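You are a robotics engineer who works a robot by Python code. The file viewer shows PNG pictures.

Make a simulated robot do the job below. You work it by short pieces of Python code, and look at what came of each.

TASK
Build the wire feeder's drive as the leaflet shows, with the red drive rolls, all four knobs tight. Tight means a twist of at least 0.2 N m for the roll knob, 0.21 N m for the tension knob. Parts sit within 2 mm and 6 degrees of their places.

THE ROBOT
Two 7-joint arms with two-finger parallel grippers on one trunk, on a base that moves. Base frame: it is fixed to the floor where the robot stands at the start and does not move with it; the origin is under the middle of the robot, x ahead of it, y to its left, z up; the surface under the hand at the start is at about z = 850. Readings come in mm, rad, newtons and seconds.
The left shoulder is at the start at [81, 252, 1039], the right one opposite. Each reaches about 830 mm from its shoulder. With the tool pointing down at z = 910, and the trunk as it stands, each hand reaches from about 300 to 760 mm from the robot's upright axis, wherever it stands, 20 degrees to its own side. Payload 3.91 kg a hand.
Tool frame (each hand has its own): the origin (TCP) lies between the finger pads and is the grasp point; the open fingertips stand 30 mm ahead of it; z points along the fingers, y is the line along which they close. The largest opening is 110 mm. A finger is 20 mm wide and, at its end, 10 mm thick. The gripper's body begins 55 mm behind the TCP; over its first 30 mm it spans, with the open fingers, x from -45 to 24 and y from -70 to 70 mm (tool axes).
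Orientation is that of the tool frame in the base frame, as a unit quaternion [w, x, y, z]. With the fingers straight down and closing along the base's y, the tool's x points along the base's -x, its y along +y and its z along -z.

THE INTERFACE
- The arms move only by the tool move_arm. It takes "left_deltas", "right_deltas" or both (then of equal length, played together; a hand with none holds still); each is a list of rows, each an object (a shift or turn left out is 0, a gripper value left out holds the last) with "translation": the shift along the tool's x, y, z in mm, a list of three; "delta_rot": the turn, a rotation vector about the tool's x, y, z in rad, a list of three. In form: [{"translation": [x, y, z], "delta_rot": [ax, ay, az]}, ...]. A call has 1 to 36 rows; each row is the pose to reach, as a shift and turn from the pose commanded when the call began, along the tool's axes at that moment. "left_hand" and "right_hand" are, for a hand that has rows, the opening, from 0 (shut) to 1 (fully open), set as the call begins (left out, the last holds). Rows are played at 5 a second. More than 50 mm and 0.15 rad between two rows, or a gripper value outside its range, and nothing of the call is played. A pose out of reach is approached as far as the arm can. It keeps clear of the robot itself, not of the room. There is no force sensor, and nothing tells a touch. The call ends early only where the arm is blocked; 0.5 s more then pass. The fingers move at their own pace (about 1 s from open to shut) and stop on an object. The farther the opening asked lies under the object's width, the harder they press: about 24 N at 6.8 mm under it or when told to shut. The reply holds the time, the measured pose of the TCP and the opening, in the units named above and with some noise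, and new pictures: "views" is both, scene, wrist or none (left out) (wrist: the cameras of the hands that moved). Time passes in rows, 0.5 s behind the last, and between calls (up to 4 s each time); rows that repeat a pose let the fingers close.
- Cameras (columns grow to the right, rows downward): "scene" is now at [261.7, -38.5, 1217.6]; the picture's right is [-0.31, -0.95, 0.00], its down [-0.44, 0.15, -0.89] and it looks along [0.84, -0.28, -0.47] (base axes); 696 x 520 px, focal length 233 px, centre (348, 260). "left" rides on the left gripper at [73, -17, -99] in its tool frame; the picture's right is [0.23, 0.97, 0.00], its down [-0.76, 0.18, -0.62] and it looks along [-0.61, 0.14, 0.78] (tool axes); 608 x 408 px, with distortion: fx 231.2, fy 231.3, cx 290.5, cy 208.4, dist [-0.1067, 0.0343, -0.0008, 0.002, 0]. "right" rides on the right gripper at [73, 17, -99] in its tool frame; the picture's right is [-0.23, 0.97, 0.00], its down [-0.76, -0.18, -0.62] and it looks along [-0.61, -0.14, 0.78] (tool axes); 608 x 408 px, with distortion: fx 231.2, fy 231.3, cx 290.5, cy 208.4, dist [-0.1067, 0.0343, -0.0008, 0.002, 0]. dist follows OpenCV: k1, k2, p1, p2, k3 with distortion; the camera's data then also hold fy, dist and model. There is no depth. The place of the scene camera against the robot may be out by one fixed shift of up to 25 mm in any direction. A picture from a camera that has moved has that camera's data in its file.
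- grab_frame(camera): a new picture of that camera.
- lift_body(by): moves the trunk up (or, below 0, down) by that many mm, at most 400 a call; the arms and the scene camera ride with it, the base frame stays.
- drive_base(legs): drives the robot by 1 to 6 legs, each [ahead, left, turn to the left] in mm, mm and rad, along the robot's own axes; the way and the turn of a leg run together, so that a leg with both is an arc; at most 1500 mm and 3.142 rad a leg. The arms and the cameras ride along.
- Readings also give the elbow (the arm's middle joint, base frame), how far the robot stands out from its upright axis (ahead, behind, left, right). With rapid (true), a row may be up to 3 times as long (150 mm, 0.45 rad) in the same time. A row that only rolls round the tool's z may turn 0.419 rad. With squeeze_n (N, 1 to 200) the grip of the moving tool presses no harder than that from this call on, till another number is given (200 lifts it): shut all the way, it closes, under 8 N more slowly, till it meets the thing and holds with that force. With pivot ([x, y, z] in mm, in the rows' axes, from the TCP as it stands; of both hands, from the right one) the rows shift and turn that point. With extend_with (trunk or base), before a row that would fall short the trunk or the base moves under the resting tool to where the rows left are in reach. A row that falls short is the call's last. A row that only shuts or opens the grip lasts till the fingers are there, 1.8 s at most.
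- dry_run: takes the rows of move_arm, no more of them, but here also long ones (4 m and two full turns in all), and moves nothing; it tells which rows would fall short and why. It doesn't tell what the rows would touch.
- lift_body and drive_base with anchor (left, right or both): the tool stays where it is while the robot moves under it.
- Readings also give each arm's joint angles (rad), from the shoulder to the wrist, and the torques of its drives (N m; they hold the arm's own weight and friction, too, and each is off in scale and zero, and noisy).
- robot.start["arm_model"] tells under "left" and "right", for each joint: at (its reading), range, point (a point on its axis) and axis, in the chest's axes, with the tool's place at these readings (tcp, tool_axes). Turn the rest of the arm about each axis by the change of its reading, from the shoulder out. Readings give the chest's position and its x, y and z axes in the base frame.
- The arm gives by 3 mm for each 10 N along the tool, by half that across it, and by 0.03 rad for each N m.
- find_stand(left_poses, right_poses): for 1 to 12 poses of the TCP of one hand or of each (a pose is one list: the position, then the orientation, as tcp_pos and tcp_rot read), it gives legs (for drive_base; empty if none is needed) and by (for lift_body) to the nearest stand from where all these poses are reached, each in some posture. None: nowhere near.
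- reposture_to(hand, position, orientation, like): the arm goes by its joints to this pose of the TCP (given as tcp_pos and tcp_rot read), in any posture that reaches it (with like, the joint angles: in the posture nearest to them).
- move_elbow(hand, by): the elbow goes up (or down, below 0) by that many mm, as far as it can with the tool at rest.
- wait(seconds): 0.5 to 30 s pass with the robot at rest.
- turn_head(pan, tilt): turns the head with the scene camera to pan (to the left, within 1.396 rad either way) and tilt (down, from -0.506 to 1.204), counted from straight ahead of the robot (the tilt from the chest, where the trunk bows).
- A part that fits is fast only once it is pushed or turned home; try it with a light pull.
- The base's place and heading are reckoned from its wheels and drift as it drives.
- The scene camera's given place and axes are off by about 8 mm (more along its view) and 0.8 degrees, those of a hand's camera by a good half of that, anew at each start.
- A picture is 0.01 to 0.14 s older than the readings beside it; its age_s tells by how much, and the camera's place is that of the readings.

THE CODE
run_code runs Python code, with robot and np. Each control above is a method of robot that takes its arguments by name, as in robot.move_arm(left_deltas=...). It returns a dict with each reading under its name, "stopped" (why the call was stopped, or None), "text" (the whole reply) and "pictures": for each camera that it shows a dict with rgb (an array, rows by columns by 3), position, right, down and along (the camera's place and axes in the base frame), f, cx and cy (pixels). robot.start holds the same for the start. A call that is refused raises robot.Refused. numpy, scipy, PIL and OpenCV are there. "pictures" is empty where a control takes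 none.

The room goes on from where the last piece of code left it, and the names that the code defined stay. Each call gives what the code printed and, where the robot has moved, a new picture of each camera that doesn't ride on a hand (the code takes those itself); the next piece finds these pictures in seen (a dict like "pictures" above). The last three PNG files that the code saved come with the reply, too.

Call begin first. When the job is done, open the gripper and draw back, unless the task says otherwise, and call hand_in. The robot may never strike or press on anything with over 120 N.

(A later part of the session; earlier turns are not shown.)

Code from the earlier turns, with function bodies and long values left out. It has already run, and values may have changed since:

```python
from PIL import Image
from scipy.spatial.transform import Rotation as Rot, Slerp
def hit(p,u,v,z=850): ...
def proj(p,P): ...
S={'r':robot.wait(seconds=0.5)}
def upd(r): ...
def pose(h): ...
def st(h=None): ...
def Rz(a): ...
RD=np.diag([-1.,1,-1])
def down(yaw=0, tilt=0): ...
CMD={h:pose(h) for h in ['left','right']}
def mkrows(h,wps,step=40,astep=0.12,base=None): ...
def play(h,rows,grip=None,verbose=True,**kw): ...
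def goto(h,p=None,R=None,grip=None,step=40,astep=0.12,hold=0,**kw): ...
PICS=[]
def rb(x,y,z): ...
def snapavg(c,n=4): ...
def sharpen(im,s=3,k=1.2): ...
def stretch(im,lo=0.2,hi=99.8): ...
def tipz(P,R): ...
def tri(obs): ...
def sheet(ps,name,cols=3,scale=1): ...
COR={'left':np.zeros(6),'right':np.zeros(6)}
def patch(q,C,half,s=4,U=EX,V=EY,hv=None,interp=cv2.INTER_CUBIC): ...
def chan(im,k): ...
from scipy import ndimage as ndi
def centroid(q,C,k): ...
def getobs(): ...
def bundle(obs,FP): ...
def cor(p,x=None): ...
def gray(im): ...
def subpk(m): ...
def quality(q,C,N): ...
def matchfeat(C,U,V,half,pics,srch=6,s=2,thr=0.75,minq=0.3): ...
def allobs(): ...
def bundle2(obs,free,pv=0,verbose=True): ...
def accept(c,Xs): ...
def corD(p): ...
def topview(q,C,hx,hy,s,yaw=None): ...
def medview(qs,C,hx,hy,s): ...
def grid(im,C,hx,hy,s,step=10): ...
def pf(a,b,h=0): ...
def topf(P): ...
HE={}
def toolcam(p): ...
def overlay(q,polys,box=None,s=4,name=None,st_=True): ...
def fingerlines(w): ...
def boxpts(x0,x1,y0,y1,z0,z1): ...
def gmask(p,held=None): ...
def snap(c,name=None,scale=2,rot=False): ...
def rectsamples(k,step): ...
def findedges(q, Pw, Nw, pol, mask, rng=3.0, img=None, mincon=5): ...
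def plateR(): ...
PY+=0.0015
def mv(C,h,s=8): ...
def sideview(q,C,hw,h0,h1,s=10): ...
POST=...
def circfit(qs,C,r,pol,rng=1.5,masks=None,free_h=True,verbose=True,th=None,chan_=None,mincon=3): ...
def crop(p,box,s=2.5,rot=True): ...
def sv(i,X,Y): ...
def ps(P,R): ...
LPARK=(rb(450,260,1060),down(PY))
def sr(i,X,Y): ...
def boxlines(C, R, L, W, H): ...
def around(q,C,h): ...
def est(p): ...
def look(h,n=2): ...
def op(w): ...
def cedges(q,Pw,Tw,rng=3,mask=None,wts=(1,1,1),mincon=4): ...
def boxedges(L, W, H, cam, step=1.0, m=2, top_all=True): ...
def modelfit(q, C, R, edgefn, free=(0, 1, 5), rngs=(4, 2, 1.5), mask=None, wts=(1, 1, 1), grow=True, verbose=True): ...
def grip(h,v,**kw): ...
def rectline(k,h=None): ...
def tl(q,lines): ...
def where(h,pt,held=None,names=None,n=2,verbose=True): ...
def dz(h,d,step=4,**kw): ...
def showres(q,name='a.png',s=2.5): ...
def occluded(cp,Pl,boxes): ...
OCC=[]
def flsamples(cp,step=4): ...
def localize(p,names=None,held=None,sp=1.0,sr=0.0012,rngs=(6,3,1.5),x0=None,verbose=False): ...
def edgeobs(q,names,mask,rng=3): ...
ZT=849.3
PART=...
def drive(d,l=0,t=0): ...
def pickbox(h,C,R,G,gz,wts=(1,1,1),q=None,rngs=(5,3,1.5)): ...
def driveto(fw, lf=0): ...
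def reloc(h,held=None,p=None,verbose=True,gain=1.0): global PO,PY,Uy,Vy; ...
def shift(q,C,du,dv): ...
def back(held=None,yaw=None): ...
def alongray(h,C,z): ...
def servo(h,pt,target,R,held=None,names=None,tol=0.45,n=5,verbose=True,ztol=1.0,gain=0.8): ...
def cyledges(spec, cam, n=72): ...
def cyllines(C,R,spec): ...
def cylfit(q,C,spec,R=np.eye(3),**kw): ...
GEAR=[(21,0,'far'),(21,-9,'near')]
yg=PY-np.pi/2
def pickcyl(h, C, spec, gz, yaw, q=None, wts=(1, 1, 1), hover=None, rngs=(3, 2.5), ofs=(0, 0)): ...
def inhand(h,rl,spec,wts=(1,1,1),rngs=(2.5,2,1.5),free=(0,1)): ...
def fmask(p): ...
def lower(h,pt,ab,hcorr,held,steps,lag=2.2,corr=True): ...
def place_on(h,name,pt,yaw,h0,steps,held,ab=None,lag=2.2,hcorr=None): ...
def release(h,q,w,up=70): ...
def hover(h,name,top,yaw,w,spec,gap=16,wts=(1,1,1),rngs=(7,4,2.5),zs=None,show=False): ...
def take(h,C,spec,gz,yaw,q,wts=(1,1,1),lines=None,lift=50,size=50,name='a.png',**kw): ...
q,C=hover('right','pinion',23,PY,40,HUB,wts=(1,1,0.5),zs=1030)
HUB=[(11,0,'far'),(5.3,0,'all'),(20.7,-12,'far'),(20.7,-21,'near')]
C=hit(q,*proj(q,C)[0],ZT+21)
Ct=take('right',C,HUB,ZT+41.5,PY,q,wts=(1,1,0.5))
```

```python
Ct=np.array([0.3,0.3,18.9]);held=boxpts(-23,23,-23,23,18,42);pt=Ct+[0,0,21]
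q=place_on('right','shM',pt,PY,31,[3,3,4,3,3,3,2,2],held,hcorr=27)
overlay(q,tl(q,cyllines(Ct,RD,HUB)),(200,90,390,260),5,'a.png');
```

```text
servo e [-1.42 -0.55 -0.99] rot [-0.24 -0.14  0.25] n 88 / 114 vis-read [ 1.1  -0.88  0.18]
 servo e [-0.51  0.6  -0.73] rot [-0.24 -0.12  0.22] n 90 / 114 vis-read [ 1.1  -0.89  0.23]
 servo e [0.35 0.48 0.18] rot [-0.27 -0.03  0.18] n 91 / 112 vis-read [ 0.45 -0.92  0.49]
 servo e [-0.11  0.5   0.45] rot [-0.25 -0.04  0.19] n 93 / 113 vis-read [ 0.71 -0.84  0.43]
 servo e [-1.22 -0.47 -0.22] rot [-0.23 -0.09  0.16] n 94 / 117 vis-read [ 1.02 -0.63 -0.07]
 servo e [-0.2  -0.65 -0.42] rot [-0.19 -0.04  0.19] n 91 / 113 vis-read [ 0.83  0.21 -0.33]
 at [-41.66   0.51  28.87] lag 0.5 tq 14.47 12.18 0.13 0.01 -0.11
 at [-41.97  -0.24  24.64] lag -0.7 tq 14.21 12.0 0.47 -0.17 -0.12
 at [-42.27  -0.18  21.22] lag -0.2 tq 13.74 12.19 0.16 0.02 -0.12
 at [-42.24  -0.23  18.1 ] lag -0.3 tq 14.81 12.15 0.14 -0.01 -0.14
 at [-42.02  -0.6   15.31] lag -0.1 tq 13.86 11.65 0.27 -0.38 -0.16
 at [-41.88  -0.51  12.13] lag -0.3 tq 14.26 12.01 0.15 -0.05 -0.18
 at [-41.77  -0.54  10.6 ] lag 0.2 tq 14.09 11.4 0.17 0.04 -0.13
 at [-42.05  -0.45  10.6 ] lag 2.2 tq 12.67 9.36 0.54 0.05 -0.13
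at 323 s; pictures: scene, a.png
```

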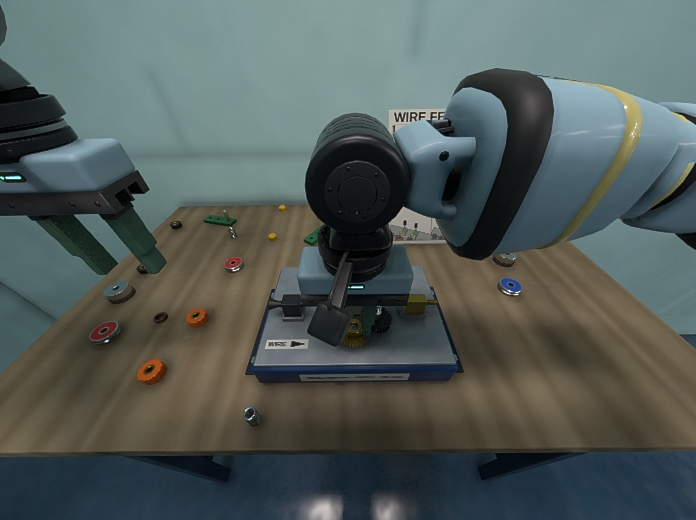

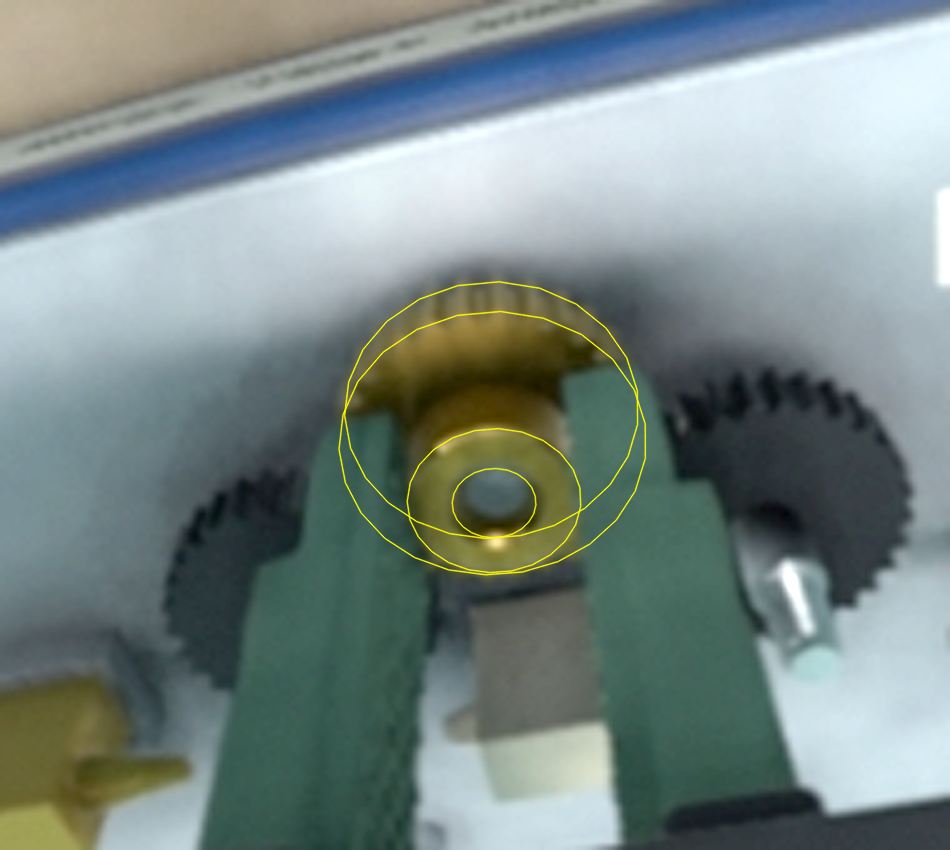

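```python
q=lower('right',pt,(0,0),99,held,[3],lag=9);q['lag']=5
release('right',q,28)
goto('right',pf(20,0,120),down(PY,-0.1),grip=op(100))
q=localize(snapavg('right',3),verbose=True)
im,ok=topview(q,pf(-20,0,19),55,125,6);Image.fromarray((255*(stretch(im)/255.)**0.6).astype(np.uint8)).save('a.png')
```

```text
at [-42.08  -0.48  10.44] lag 2.9 tq 10.9 6.89 0.6 0.19 -0.11
right at [ 378.2 -371.6 1023.4] err [-0.17 -1.23 -0.9 ] aerr 0.007 w 100.3 t 329.2
loc 155 n 203 / 208 mad 0.07 vis-read [ 0.61 -0.8  -0.54] drot [ 0.01 -0.01 -0.08]
at 330 s; pictures: scene, a.png
```

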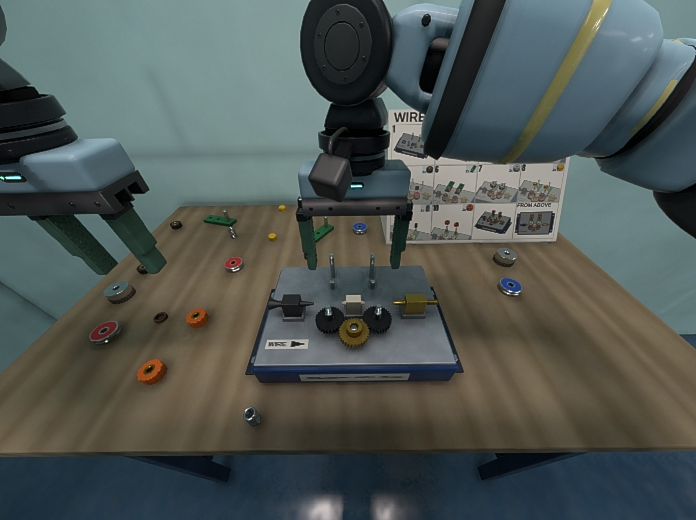

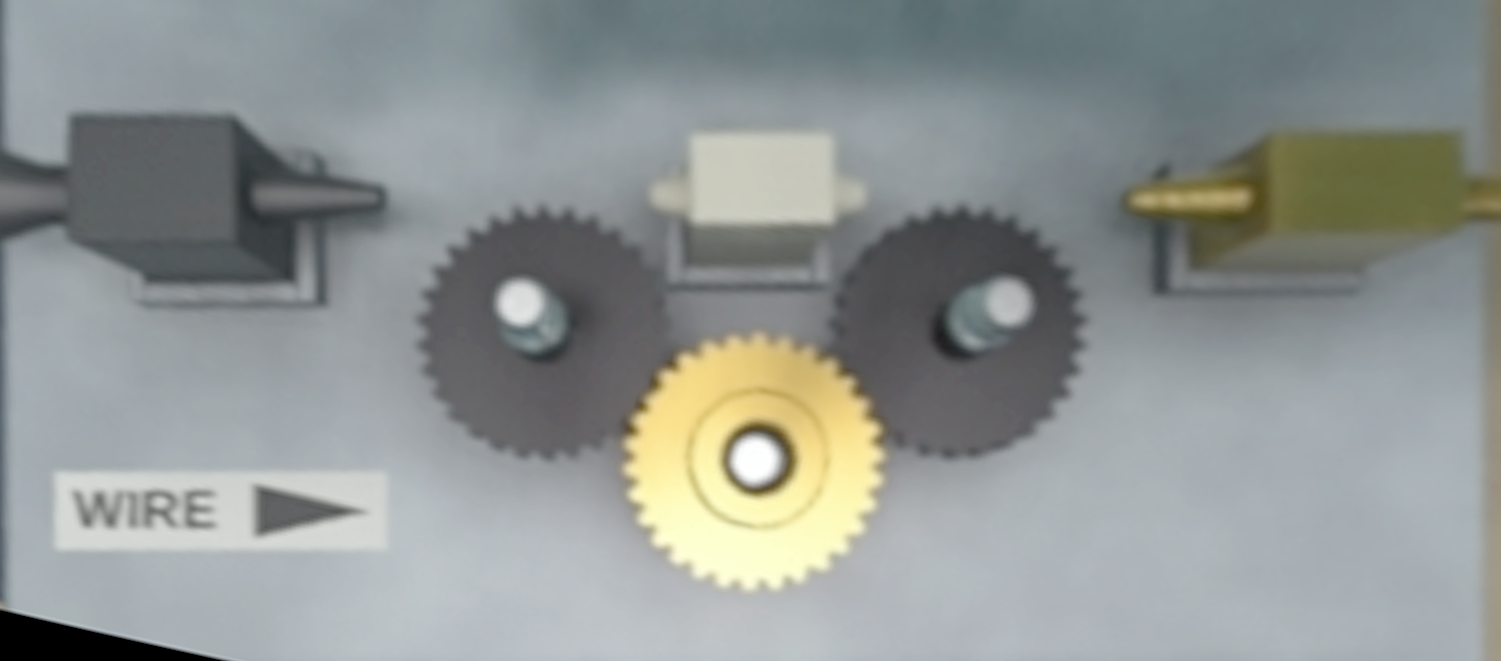

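```python
OCC.append(([-64,-22,9],[-20,22,32]))
RPARK=(rb(360,-330,1070),down(PY));goto('right',*RPARK,grip=op(60))
def blob(q,C,fn,half=45,frac=0.5):
    im,ok,A,B=patch(q,C,half,2);f=fn(im.astype(np.float32));f[~ok]=np.median(f)
    m=f>np.median(f)+frac*(np.percentile(f,99)-np.median(f));l,n=ndi.label(m);best=None
    for i in range(1,n+1):
        k=ndi.binary_fill_holes(l==i);ar=k.sum()/4
        if ar<60: continue
        c=np.array([A[k].mean(),B[k].mean(),0])
        if best is None or np.linalg.norm(c)<np.linalg.norm(best[0]): best=(c,ar)
    if best is None: print('no blob');return np.array(C)
    print('blob shift',best[0],'r %.1f'%np.sqrt(best[1]/np.pi));return C+best[0]
REDF=lambda f:(f[...,0]-f[...,1])/(f[...,0]+f[...,1]+20)
def hover(h,name,top,yaw,w,spec,gap=16,wts=(1,1,1),rngs=(7,4,2.5),zs=None,col=None,dzb=0):
    C=pf(*PART[name]);C[2]=ZT+top;R=down(yaw);cur=CMD[h][0];zs=max(cur[2],1000) if zs is None else zs
    play(h,mkrows(h,[([cur[0],cur[1],zs],CMD[h][1]),([C[0],C[1],zs],R)]),grip=op(w),verbose=False)
    goto(h,[C[0],C[1],C[2]+30+gap],R,step=30,verbose=False)
    q=look(h);C1=C
    if col is not None: C1=blob(q,C-[0,0,dzb],col)+[0,0,dzb];rngs=(3,2)
    C1=cylfit(q,C1,spec,mask=gmask(q),wts=wts,rngs=rngs);print('shift from map',C1-C);q['shift']=np.linalg.norm(C1-C)
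    return q,C1
RED=[(17.6,0,'all'),(7.0,0,'all')]
q,C=hover('left','red2',14,yg,60,RED,wts=(0,1,1),col=REDF)
if q['shift']<8: Ct=take('left',C,RED,ZT+32.3,yg,q,wts=(0,1,1),lines=RED+[(20,0,0),(20,-14,0)])
else: overlay(q,cyllines(C,np.eye(3),RED),around(q,C,120),4,'a.png')
```

```text
right at [ 200.7 -689.  1067.9] err [ 2.08 -0.08 -2.1 ] aerr 0.005 w 60.4 t 332.2
blob shift [-0.67 -0.15  0.  ] r 17.3
fit [420.12  55.45 863.3 ] yaw 0.000 mad 0.12 n 109 bias 0.10
shift from map [-0.89 -0.17  0.  ]
fit [420.16  54.93 863.3 ] yaw 0.000 mad 0.11 n 107 bias 0.29
in tool [-0.34  1.05 18.71] tip z over table 2.7
fit [419.96  54.76 863.3 ] yaw 0.000 mad 0.11 n 107 bias 0.22
in tool [ 1.   -0.02 18.23] tip z over table 2.2
left at [419.1  53.6 881.1] err [ 0.45 -0.71 -0.09] aerr 0.000 w 38.7 t 342.4
fit [ 1.04  0.61 18.23] yaw 3.142 mad 0.12 n 88 bias 0.27
at 344 s; pictures: scene, a.png
```

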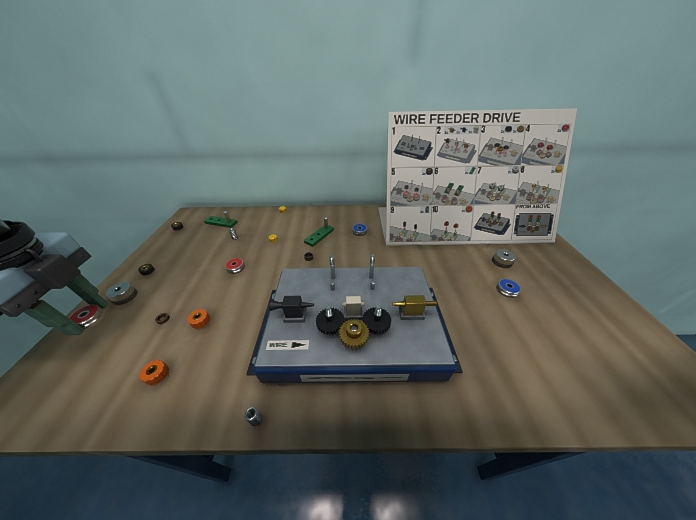

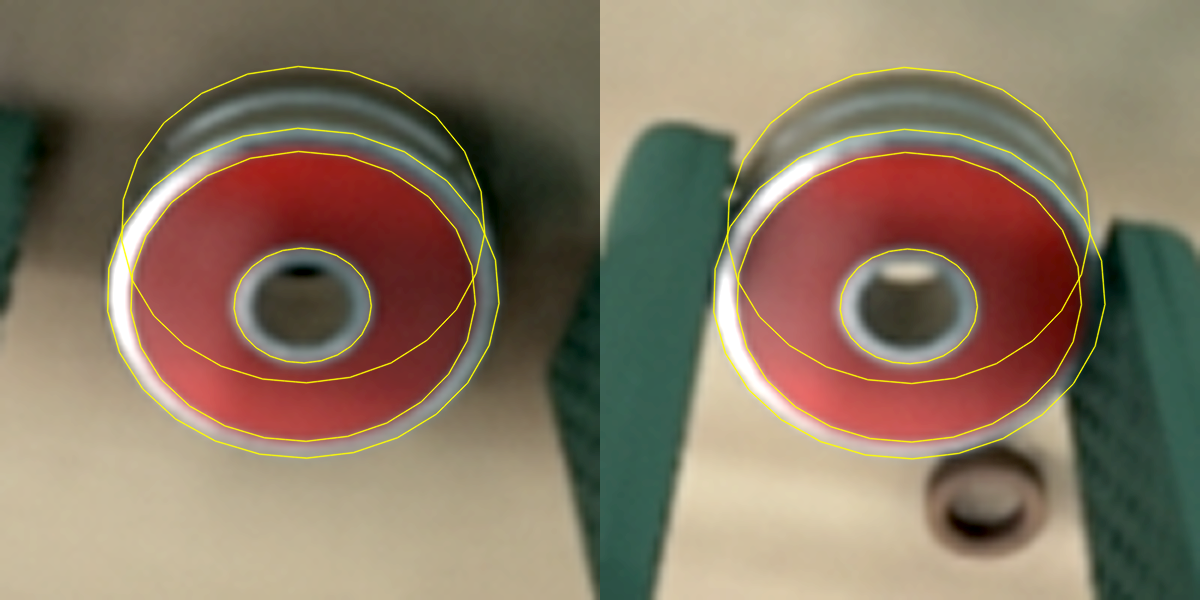

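```python
held=boxpts(-22,22,-22,22,17,34);pt=Ct+[0,0,14]
q=place_on('left','shL',pt,PY-np.pi/2,52,[4,4,9,4,4,5,3,2,2],held)
overlay(q,tl(q,cyllines(Ct,RD,RED)),(200,90,390,260),4,'a.png');
```

```text
servo e [-0.67  0.67 -3.94] rot [-0.04  0.02  0.1 ] n 145 / 147 vis-read [ 0.33 -0.87 -0.15]
 servo e [-0.23 -0.69 -0.39] rot [-0.06 -0.04  0.05] n 133 / 154 vis-read [ 0.44 -0.17  0.01]
 servo e [-0.09  0.56  0.47] rot [-0.02  0.05  0.11] n 144 / 148 vis-read [ 0.87 -0.22  0.42]
 servo e [-0.23 -0.67  0.68] rot [-0.02  0.02  0.06] n 134 / 154 vis-read [ 0.49 -0.48  0.16]
 servo e [0.73 0.51 0.2 ] rot [-0.08  0.05  0.02] n 129 / 148 vis-read [ 1.08 -0.77  0.13]
 servo e [-0.41 -0.7  -0.75] rot [-0.08 -0.07  0.1 ] n 133 / 153 vis-read [ 0.61 -0.04  0.59]
 at [-19.81  35.07  48.41] lag -0.3 tq 16.72 7.71 -0.05 -0.06 0.02
 at [-20.81  35.02  44.21] lag -0.5 tq 16.82 7.66 0.0 -0.15 0.04
 at [-20.46  34.81  35.53] lag -0.2 tq 16.88 7.94 0.02 -0.17 0.06
 at [-20.8   34.68  30.95] lag -0.8 tq 16.91 7.87 -0.08 -0.06 0.06
 at [-20.77  34.55  26.82] lag -0.9 tq 16.88 7.91 -0.07 -0.13 0.07
 at [-20.55  34.46  21.93] lag -0.8 tq 17.14 7.94 -0.08 -0.18 0.08
 at [-20.54  34.45  19.51] lag -0.2 tq 16.05 7.52 0.02 -0.12 -0.03
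 at [-20.58  34.44  19.43] lag 1.7 tq 14.74 6.39 -0.1 -0.04 0.01
 at [-20.56  34.44  19.35] lag 3.6 tq 13.54 5.16 -0.1 0.12 0.06
at 365 s; pictures: scene, a.png
```

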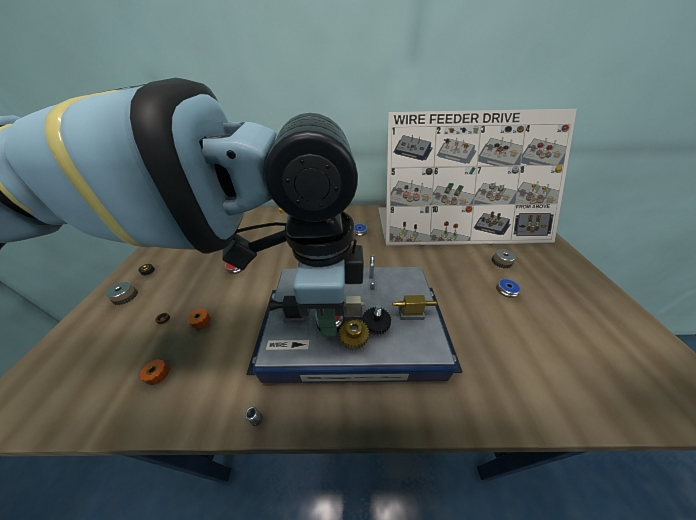

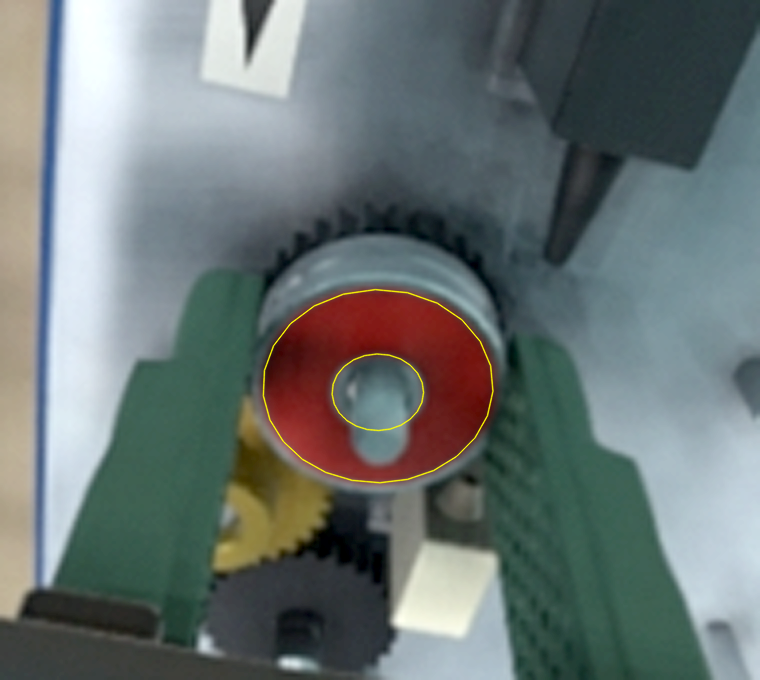

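```python
release('left',q,48)
OCC.append(([-41,15,19],[0,55,34]))
q,C=hover('left','red1',14,yg,60,RED,wts=(0,1,1),col=REDF);Ct=None
if q['shift']<8: Ct=take('left',C,RED,ZT+32.3,yg,q,wts=(0,1,1),lines=RED+[(20,0,0),(20,-14,0)],size=60)
else: overlay(q,cyllines(C,np.eye(3),RED),around(q,C,120),4,'a.png')
if Ct is not None:
    held=boxpts(-22,22,-22,22,17,34);pt=Ct+[0,0,14]
    q=place_on('left','shR',pt,PY-np.pi/2,52,[4,4,9,4,4,5,3,2,2],held)
    overlay(q,tl(q,cyllines(Ct,RD,RED)),(200,90,390,260),4,'b.png');
```

```text
blob shift [-1.15  0.94  0.  ] r 17.5
fit [ 564.27 -126.91  863.3 ] yaw 0.000 mad 0.09 n 102 bias 0.12
shift from map [-1.2   0.84  0.  ]
fit [ 564.59 -127.85  863.3 ] yaw 0.000 mad 0.13 n 103 bias 0.20
in tool [-0.48  1.8  16.98] tip z over table 1.0
fit [ 564.23 -128.17  863.3 ] yaw 0.000 mad 0.08 n 106 bias 0.21
in tool [-0.48 -0.14 18.45] tip z over table 2.4
left at [ 565.2 -127.4  882.2] err [2.27 0.15 0.95] aerr 0.002 w 39.2 t 376.8
fit [-0.69  0.65 18.45] yaw 3.142 mad 0.10 n 91 bias 0.29
 servo e [-0.96  0.29 -2.65] rot [-0.05 -0.15  0.06] n 69 / 72 vis-read [ 0.97 -0.92  0.58]
 servo e [-0.    0.21 -0.3 ] rot [-0.02 -0.15  0.1 ] n 68 / 70 vis-read [ 0.38  0.14 -0.21]
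 at [-20.42 -35.16  48.58] lag 0.3 tq 16.89 7.72 -0.04 -0.16 0.08
 at [-20.26 -35.12  45.29] lag 1.0 tq 17.71 7.8 0.0 -0.12 0.03
 at [-20.28 -35.36  35.97] lag 0.7 tq 17.37 7.88 -0.08 -0.06 0.05
 at [-20.15 -35.67  31.33] lag 0.0 tq 17.22 7.98 -0.02 -0.07 0.13
 at [-20.74 -35.31  27.87] lag 0.6 tq 17.33 8.38 0.19 -0.2 0.06
 at [-20.58 -35.24  22.48] lag 0.2 tq 17.64 7.89 -0.03 -0.12 0.04
 at [-20.29 -35.07  20.44] lag 1.1 tq 16.64 7.39 0.05 -0.66 0.06
 at [-20.28 -35.11  19.79] lag 2.5 tq 15.82 6.75 0.08 -0.09 0.05
at 393 s; pictures: scene, a.png, b.png
```

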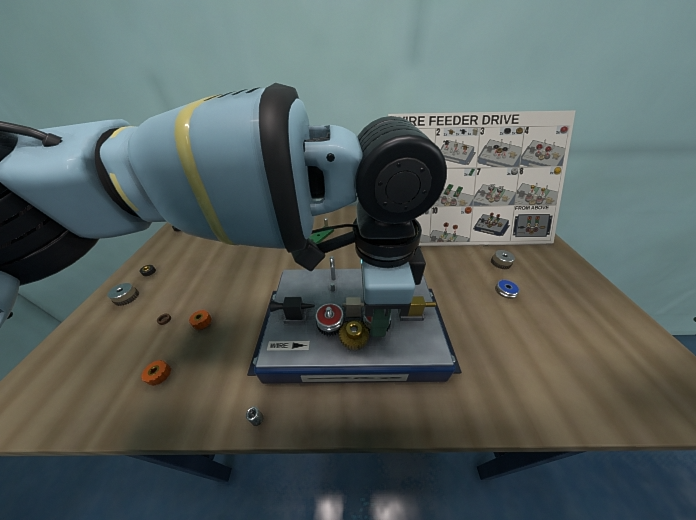

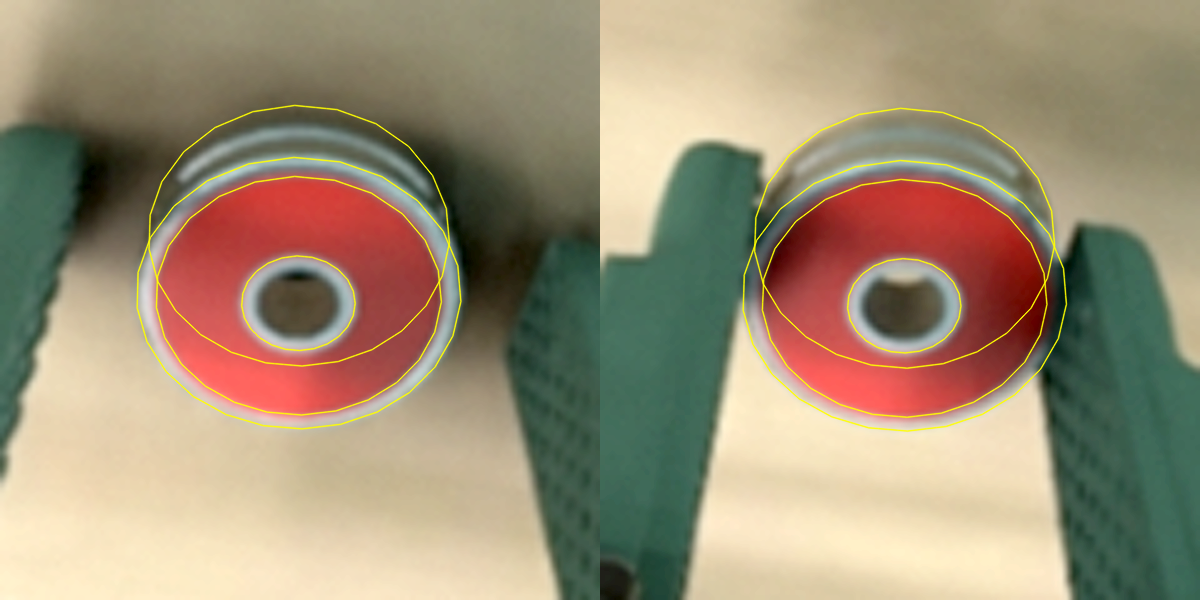

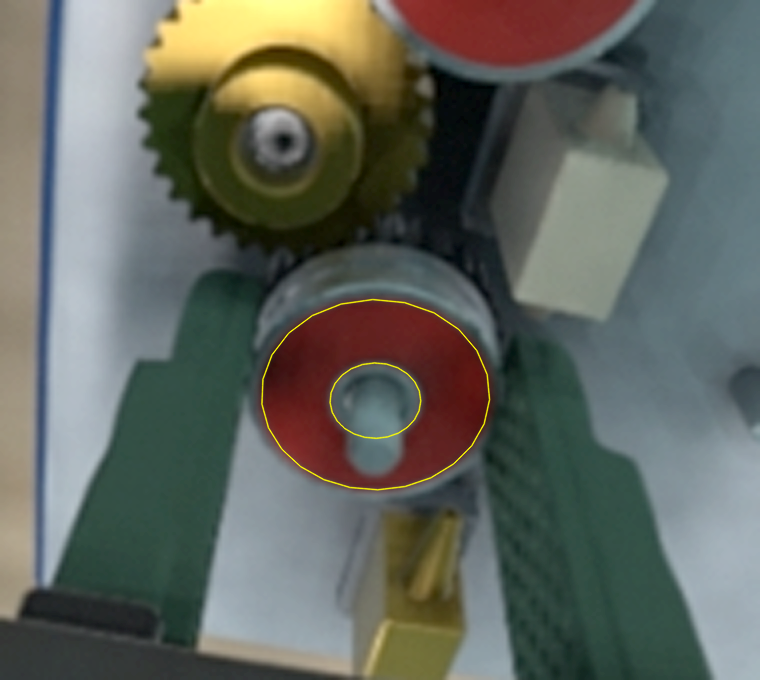

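```python
st('left')
q=lower('left',pt,(0,0),99,held,[1.5],lag=9);q['lag']=3.5
release('left',q,48)
OCC.append(([-41,-55,19],[0,-15,34]))
KB=[(12.5,0,'far'),(12.5,-15,'near'),(7,0,'all')]
q,C=hover('left','knobB1',15,PY,44,KB)
overlay(q,cyllines(C,np.eye(3),KB),around(q,C,40),10,'a.png');
```

```text
left [332.7, -397.6, 956.2] [0.0, 0.756, 0.655, -0.001] w 39.2 q [2.377, 0.182, -1.597, 1.695, 1.813, -1.56, -0.052] elb [333.8, -89.5, 1141.9]
t 392.9 base [-106.5, -307.6, -0.154] stopped None
 at [-20.28 -35.15  19.8 ] lag 1.5 tq 14.55 5.7 0.0 -0.08 0.1
fit [582.61  66.72 864.3 ] yaw 0.000 mad 0.31 n 104 bias 0.43
shift from map [-1.52 -0.59  0.  ]
at 403 s; pictures: scene, a.png
```

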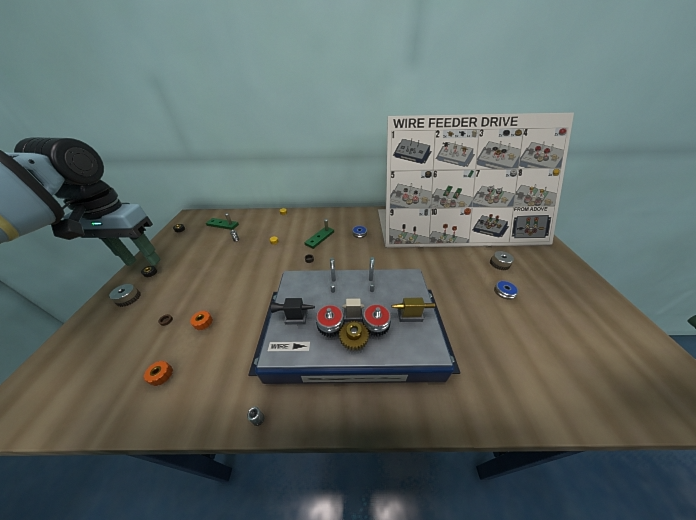

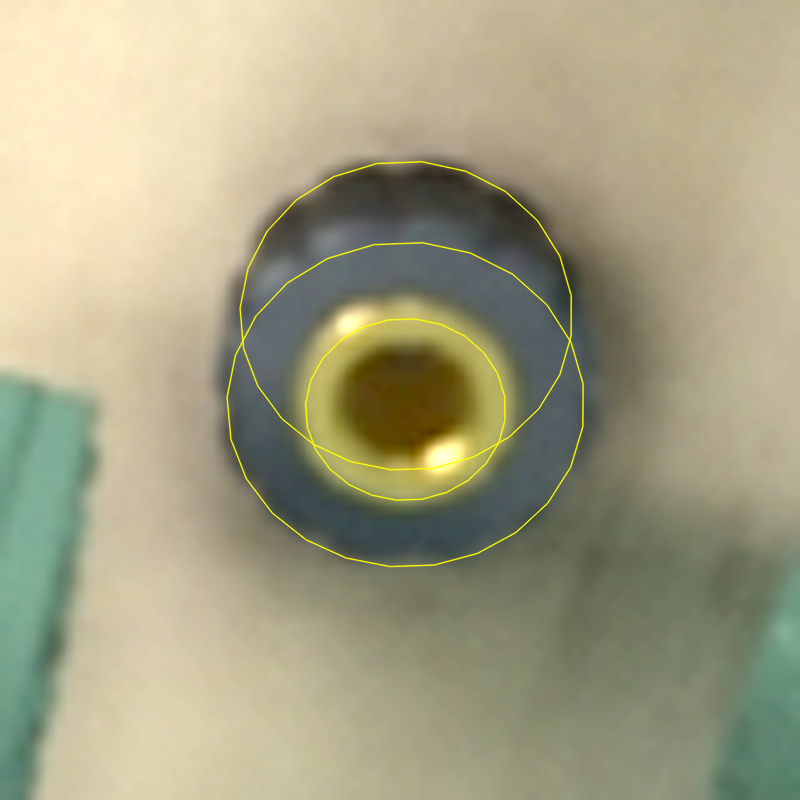

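```python
KB=[(13,0,'far'),(13,-14,'near'),(7.8,0,'all'),(7.8,0,'all')]
C=hit(q,*proj(q,C)[0],ZT+14)+[-0.3,0,0]
Ct=take('left',C,KB,ZT+33,PY,q,wts=(1,1,0.3),size=35)
held=boxpts(-15,15,-15,15,17,34);pt=Ct+[0,0,14]
Rg=down(PY);goto('left',[CMD['left'][0][0],CMD['left'][0][1],1030])
goto('left',pf(-20.45,35,75)-Rg@pt,Rg);st('left')
```

```text
fit [582.62  67.46 863.3 ] yaw 0.000 mad 0.20 n 144 bias -0.03
in tool [-1.32  0.3  18.76] tip z over table 2.8
fit [581.86  66.8  863.3 ] yaw 0.000 mad 0.20 n 144 bias 0.01
in tool [-0.46  0.42 18.92] tip z over table 2.9
left at [581.4  67.  882.6] err [ 1.47 -0.75  0.61] aerr 0.005 w 25.4 t 407.0
fit [-0.75  0.91 18.92] yaw 3.142 mad 0.15 n 115 bias -0.08
left at [ 582.    66.8 1028.9] err [ 2.07 -0.95 -1.1 ] aerr 0.005 w 25.4 t 409.6
left at [ 344.5 -329.2 1012.4] err [2.05 1.55 0.18] aerr 0.004 w 25.4 t 412.6
left [344.5, -329.2, 1012.4] [-0.002, 0.072, 0.997, 0.0] w 25.4 q [2.424, 0.377, -1.532, 1.798, 1.881, -1.651, 1.449] elb [325.9, -22.9, 1169.1]
t 412.6 base [-106.5, -307.6, -0.154] stopped None
at 413 s; pictures: scene, a.png
```

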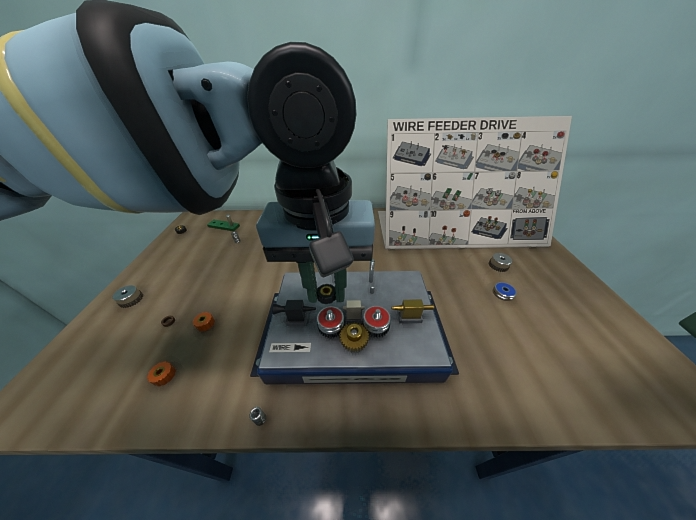

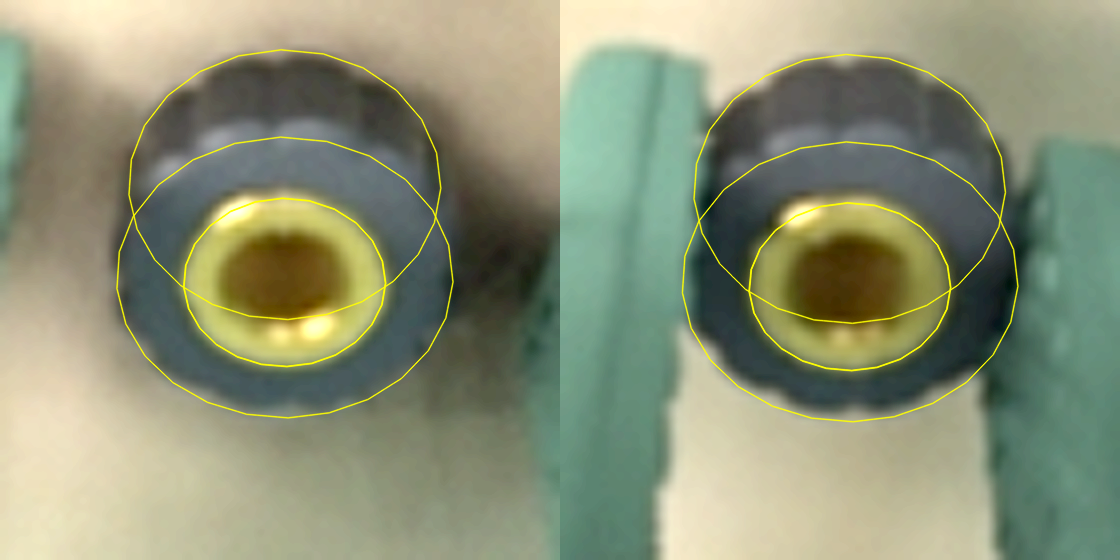

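```python
def rollto(h,yaw_from,yaw_to,pivot,dzz=0,astep=0.14,grip=None,hold=0):
    P0,R0=CMD[h];c=P0+R0@pivot;n=max(1,int(np.ceil(abs(yaw_to-yaw_from)/astep)));rows=[]
    for i in range(1,n+1):
        R=Rz((yaw_to-yaw_from)*i/n)@R0;rows.append((c+[0,0,dzz*i/n]-R@pivot,R))
    return play(h,rows+[rows[-1]]*hold,grip=grip,verbose=False)
dz('left',-15,step=8)
piv=np.array([0,0,pt[2]]);y0=0
for y in[1.35,0,-1.4,-2.8,-4.2]:
    rollto('left',y0,y,piv);y0=y
    q=where('left',pt,held,verbose=False);k=where('left',piv,held,verbose=False)
    print(y,'knob',q['a'],'axis vis',k['a'],'read',k['b'],'n',q['n'],'q7',S['r']['left_joint angles'][6],'tilt',np.degrees(q['T'][1][:2,2]),'tq7',S['r']['left_joint torques'][6])
rollto('left',y0,1.35,piv);y0=1.35;st('left')
```

```text
1.35 knob [-18.71  36.84  60.77] axis vis [-18.01  36.13  60.78] read [-19.42  35.05  60.95] n 64 q7 2.777 tilt [0.24 0.01] tq7 0.04
0 knob [-17.63  34.24  60.21] axis vis [-18.39  33.3   60.22] read [-18.99  33.99  60.71] n 142 q7 1.459 tilt [ 0.02 -0.34] tq7 0.06
-1.4 knob [-18.81  32.81  60.46] axis vis [-19.76  33.45  60.54] read [-19.84  34.09  61.02] n 179 q7 0.091 tilt [-0.26 -0.12] tq7 0.11
-2.8 knob [-19.9   33.44  61.01] axis vis [-19.49  34.55  61.02] read [-20.86  34.7   60.84] n 152 q7 -1.295 tilt [-0.17 -0.09] tq7 0.04
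-4.2 knob [-20.25  34.84  61.12] axis vis [-19.12  34.54  61.12] read [-20.66  34.01  60.55] n 61 q7 -2.684 tilt [ 0.08 -0.15] tq7 0.11
left [344.7, -328.8, 996.8] [-0.001, -0.568, 0.823, 0.002] w 25.4 q [2.403, 0.377, -1.578, 1.819, 1.859, -1.6, 2.806] elb [325.2, -22.7, 1167.3]
t 438.9 base [-106.5, -307.6, -0.154] stopped None
at 439 s; pictures: scene
```

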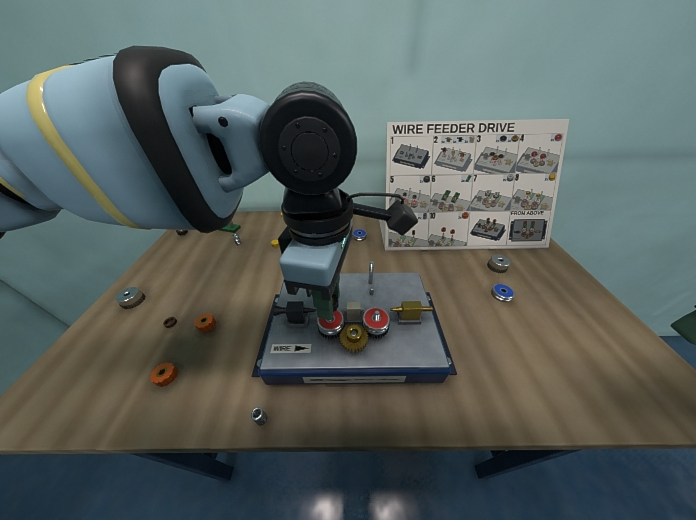

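```python
dy=np.array([0,-0.55,0]);HE['left']=(HE['left'][0]+dy,HE['left'][1]);COR['left'][:3]+=HE['left'][1].T@dy
Ct=Ct+dy;pt=Ct+[0,0,14];PO=pf(-1.0,0)
rollto('left',y0,0,piv);y0=0
q=place_on('left','shL',pt,PY,51,[2,2,2,2,2,2,2,2,2],held,hcorr=47.5,lag=1.8)
overlay(q,tl(q,cyllines(Ct,RD,KB)),(230,120,360,240),6,'a.png');
```

```text
servo e [-1.54 -0.7  -4.71] rot [-0.03 -0.23 -0.08] n 140 / 150 vis-read [-0.57 -0.34  0.01]
 servo e [-0.31  0.06 -0.36] rot [ 0.   -0.18 -0.06] n 140 / 149 vis-read [-0.24 -0.05  0.57]
 at [-20.64  34.98  48.8 ] lag -0.5 tq 17.06 7.44 -0.04 -0.04 0.03
 at [-20.44  35.05  47.19] lag -0.1 tq 16.35 6.93 0.19 -0.07 0.09
 at [-20.12  35.05  46.82] lag 1.5 tq 14.97 6.19 0.17 0.02 0.1
 at [-19.57  35.33  43.23] lag -0.1 tq 15.91 7.08 0.47 0.06 0.04
 at [-19.4   35.1   40.67] lag -0.7 tq 15.86 7.26 1.01 0.24 0.05
 at [-19.    35.32  39.2 ] lag -0.1 tq 14.81 6.81 1.08 0.45 0.08
 at [-18.99  35.33  39.18] lag 1.9 tq 14.03 5.67 0.99 0.49 0.04
at 452 s; pictures: scene, a.png
```

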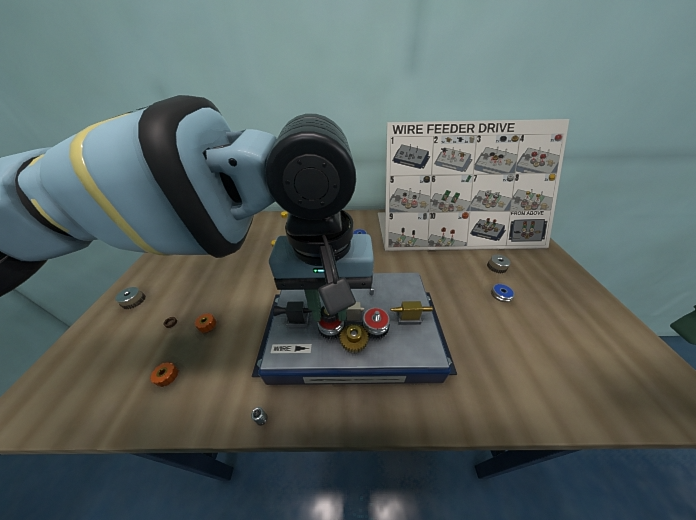

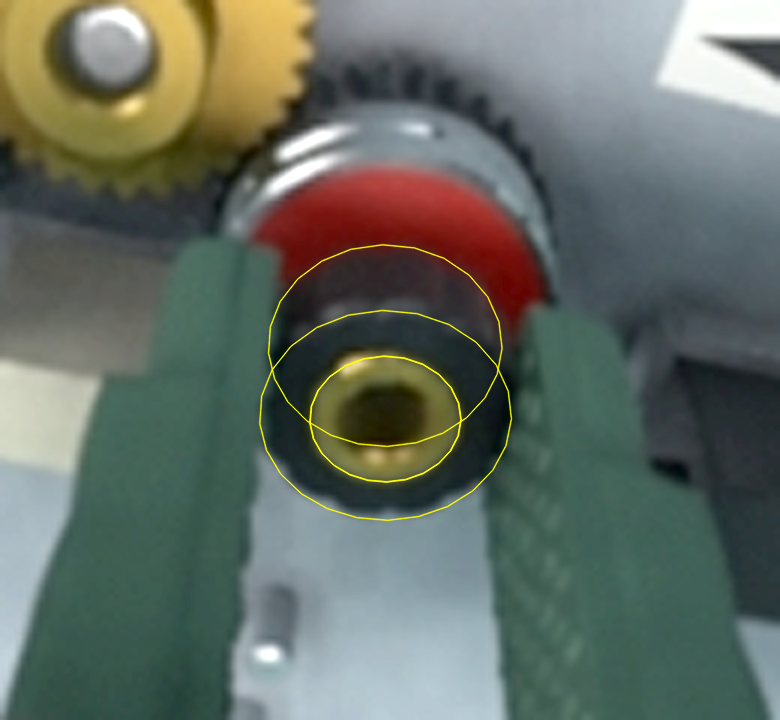

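```python
Ct=np.array([0.5,0.1,17.2]);pt=np.array([0.5,0.1,32.9])
goto('left',CMD['left'][0]+Rz(PY)@[1.3,0.2,0],verbose=False)
def tq(h,n=4):
    return np.mean([upd(robot.wait(seconds=0.5))[h+'_joint torques'] for i in range(n)],0)
def rep(h,pt,held,tag=''):
    q=where(h,pt,held,verbose=False);r=S['r'];P,R=pose(h)
    ye=Rot.from_matrix(cor(PICS[-1])['Rw']@RCT0[h].T@CMD[h][1].T).as_rotvec()
    print(tag,'vis',q['a'],'read',q['b'],'cmd',q['c'],'n',q['n'],'q7 %.2f'%r[h+'_joint angles'][6],'rot err',np.degrees(ye),'w',r[h+'_gripper_width'],'tq',np.array(r[h+'_joint torques'])[[0,2,4,5,6]]);return q
RCT0={h:HE[h][1]@Rot.from_rotvec(COR[h][3:6]).as_matrix().T for h in HE}
q=rep('left',pt,held);ims=[toolcam(q)]
for y in[-1.0,-2.0,-3.0,-4.2]:
    rollto('left',y0,y,pt);y0=y;q=rep('left',pt,held,y);ims.append(toolcam(q))
sheet([overlay(k,[],(255,140,330,215),5) for k in ims],'a.png',5)
```

```text
vis [-20.25  35.06  39.19] read [-20.72  34.9   39.1 ] cmd [-22.17  34.24  35.31] n 111 q7 1.49 rot err [-0.13 -0.05  0.21] w 25.4 tq [13.64  5.91  0.55  0.48  0.03]
-1.0 vis [-20.26  34.97  39.07] read [-20.75  35.33  38.58] cmd [-22.17  34.24  35.31] n 197 q7 0.50 rot err [-0.03 -0.1   0.07] w 25.4 tq [14.41  5.32  0.09  0.64  0.03]
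-2.0 vis [-20.16  34.92  39.08] read [-21.01  35.4   38.89] cmd [-22.17  34.24  35.31] n 149 q7 -0.49 rot err [-0.05 -0.06  0.06] w 25.4 tq [14.01  5.49  0.44  0.67  0.11]
-3.0 vis [-20.7   34.85  38.25] read [-20.89  34.95  38.46] cmd [-22.17  34.24  35.31] n 134 q7 -1.49 rot err [-0.07 -0.19 -0.03] w 25.4 tq [14.55  6.29  0.96  0.45 -0.02]
-4.2 vis [-20.56  35.65  39.01] read [-19.85  35.45  38.63] cmd [-22.17  34.24  35.31] n 54 q7 -2.69 rot err [-0.38 -0.23  0.05] w 25.4 tq [14.72  5.48  0.5  -0.08 -0.04]
at 463 s; pictures: scene, a.png
```

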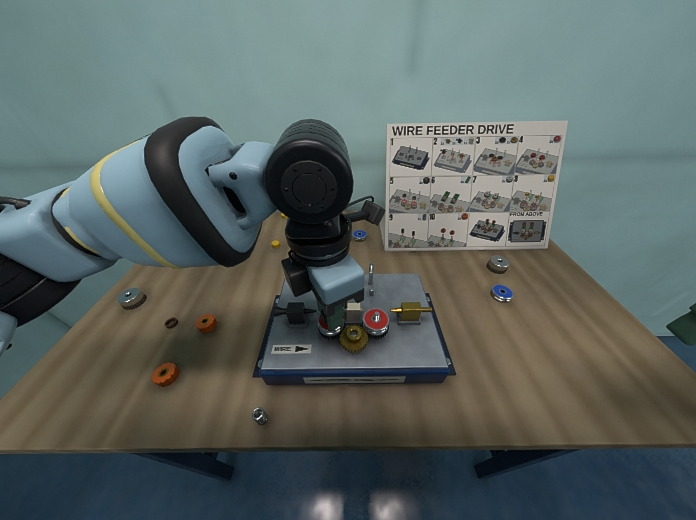

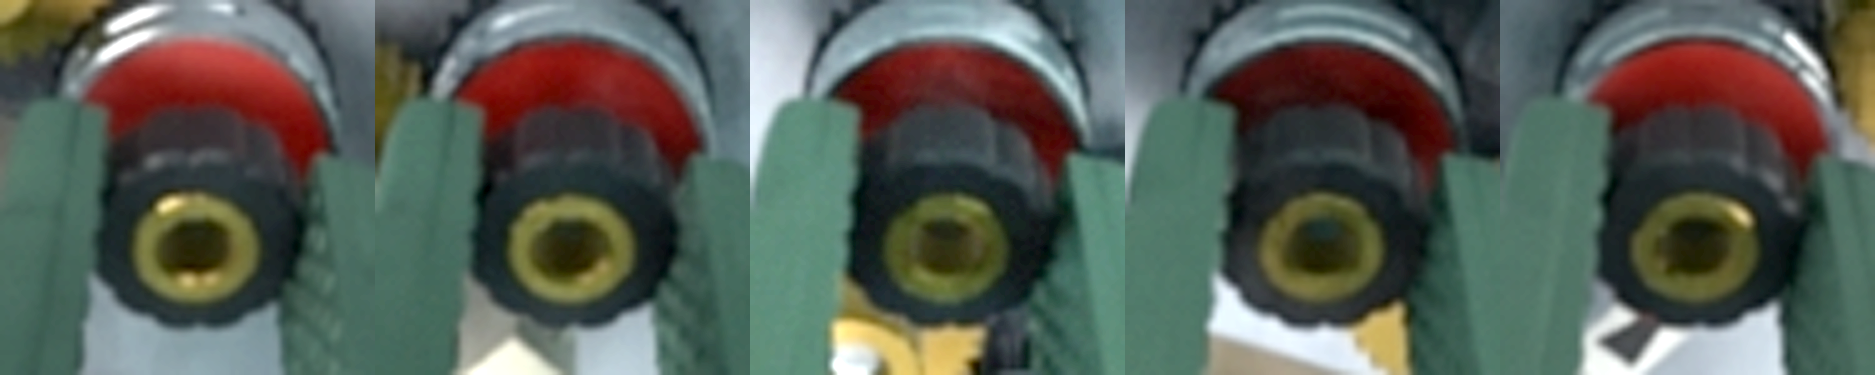

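```python
AX=np.array([0,0,32.9])
dz('left',3.3);grip('left',op(34),verbose=False)
off=[]
for y in[-2.8,-1.4,0,1.35]:
    rollto('left',y0,y,AX);y0=y;q=rep('left',AX,held,y)
    if q['n']>100: off.append(q['a'])
e=np.array(POST['shL'][:2])-np.mean(off,0)[:2];print('centre error',e)
goto('left',CMD['left'][0]+Rz(PY)@[e[0],e[1],0],verbose=False)
grip('left',0,verbose=False);dz('left',-2);q=rep('left',AX,held,'gripped');ims=[toolcam(q)]
for y in[0,-1.4,-2.8,-4.2]:
    rollto('left',y0,y,AX);y0=y;q=rep('left',AX,held,y);ims.append(toolcam(q))
sheet([overlay(k,[],(255,140,330,215),5) for k in ims],'a.png',5)
```

```text
-2.8 vis [-21.19  34.69  39.42] read [-21.63  34.88  39.57] cmd [-22.33  34.72  38.61] n 123 q7 -1.30 rot err [-0.07  0.05  0.16] w 34.5 tq [16.78  7.38 -0.09 -0.06  0.06]
-1.4 vis [-20.93  34.39  38.91] read [-20.76  34.63  39.38] cmd [-22.33  34.72  38.61] n 164 q7 0.10 rot err [-0.03 -0.26 -0.22] w 34.5 tq [16.39  7.33 -0.04 -0.1   0.05]
0 vis [-20.66  33.67  39.59] read [-20.2   33.47  39.62] cmd [-22.33  34.72  38.61] n 110 q7 1.49 rot err [-0.05  0.22 -0.15] w 34.5 tq [16.3   7.95 -0.05 -0.07 -0.03]
1.35 vis [-20.55  35.76  39.59] read [-19.52  35.87  38.73] cmd [-22.33  34.72  38.61] n 64 q7 2.80 rot err [-0.06  0.06 -0.32] w 34.5 tq [16.31  6.93 -0.04 -0.1   0.02]
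centre error [0.48 0.75]
gripped vis [-20.27  35.6   39.56] read [-19.42  35.74  39.34] cmd [-21.85  35.47  36.61] n 63 q7 2.80 rot err [-0.06 -0.03 -0.23] w 25.9 tq [14.99  6.08  0.09 -0.05  0.05]
0 vis [-19.15  34.94  38.97] read [-19.17  34.78  39.05] cmd [-21.85  35.47  36.61] n 112 q7 1.48 rot err [-0.21 -0.22  0.21] w 25.9 tq [14.37  5.91  1.12 -0.23  0.03]
-1.4 vis [-20.21  33.77  38.33] read [-19.54  33.69  38.64] cmd [-21.85  35.47  36.61] n 158 q7 0.10 rot err [-0.34 -0.02 -0.03] w 25.9 tq [15.78  6.57  0.01 -0.57 -0.07]
-2.8 vis [-21.24  34.51  38.55] read [-21.37  34.4   37.77] cmd [-21.85  35.47  36.61] n 133 q7 -1.29 rot err [-0.01  0.24 -0.17] w 25.9 tq [15.79  6.29  0.15 -0.66  0.  ]
-4.2 vis [-20.99  37.58  38.05] read [-21.05  36.82  37.96] cmd [-21.85  35.47  36.61] n 49 q7 -2.70 rot err [ 0.19  0.07 -0.34] w 25.9 tq [15.53  6.63  0.12 -0.05 -0.03]
at 489 s; pictures: scene, a.png
```

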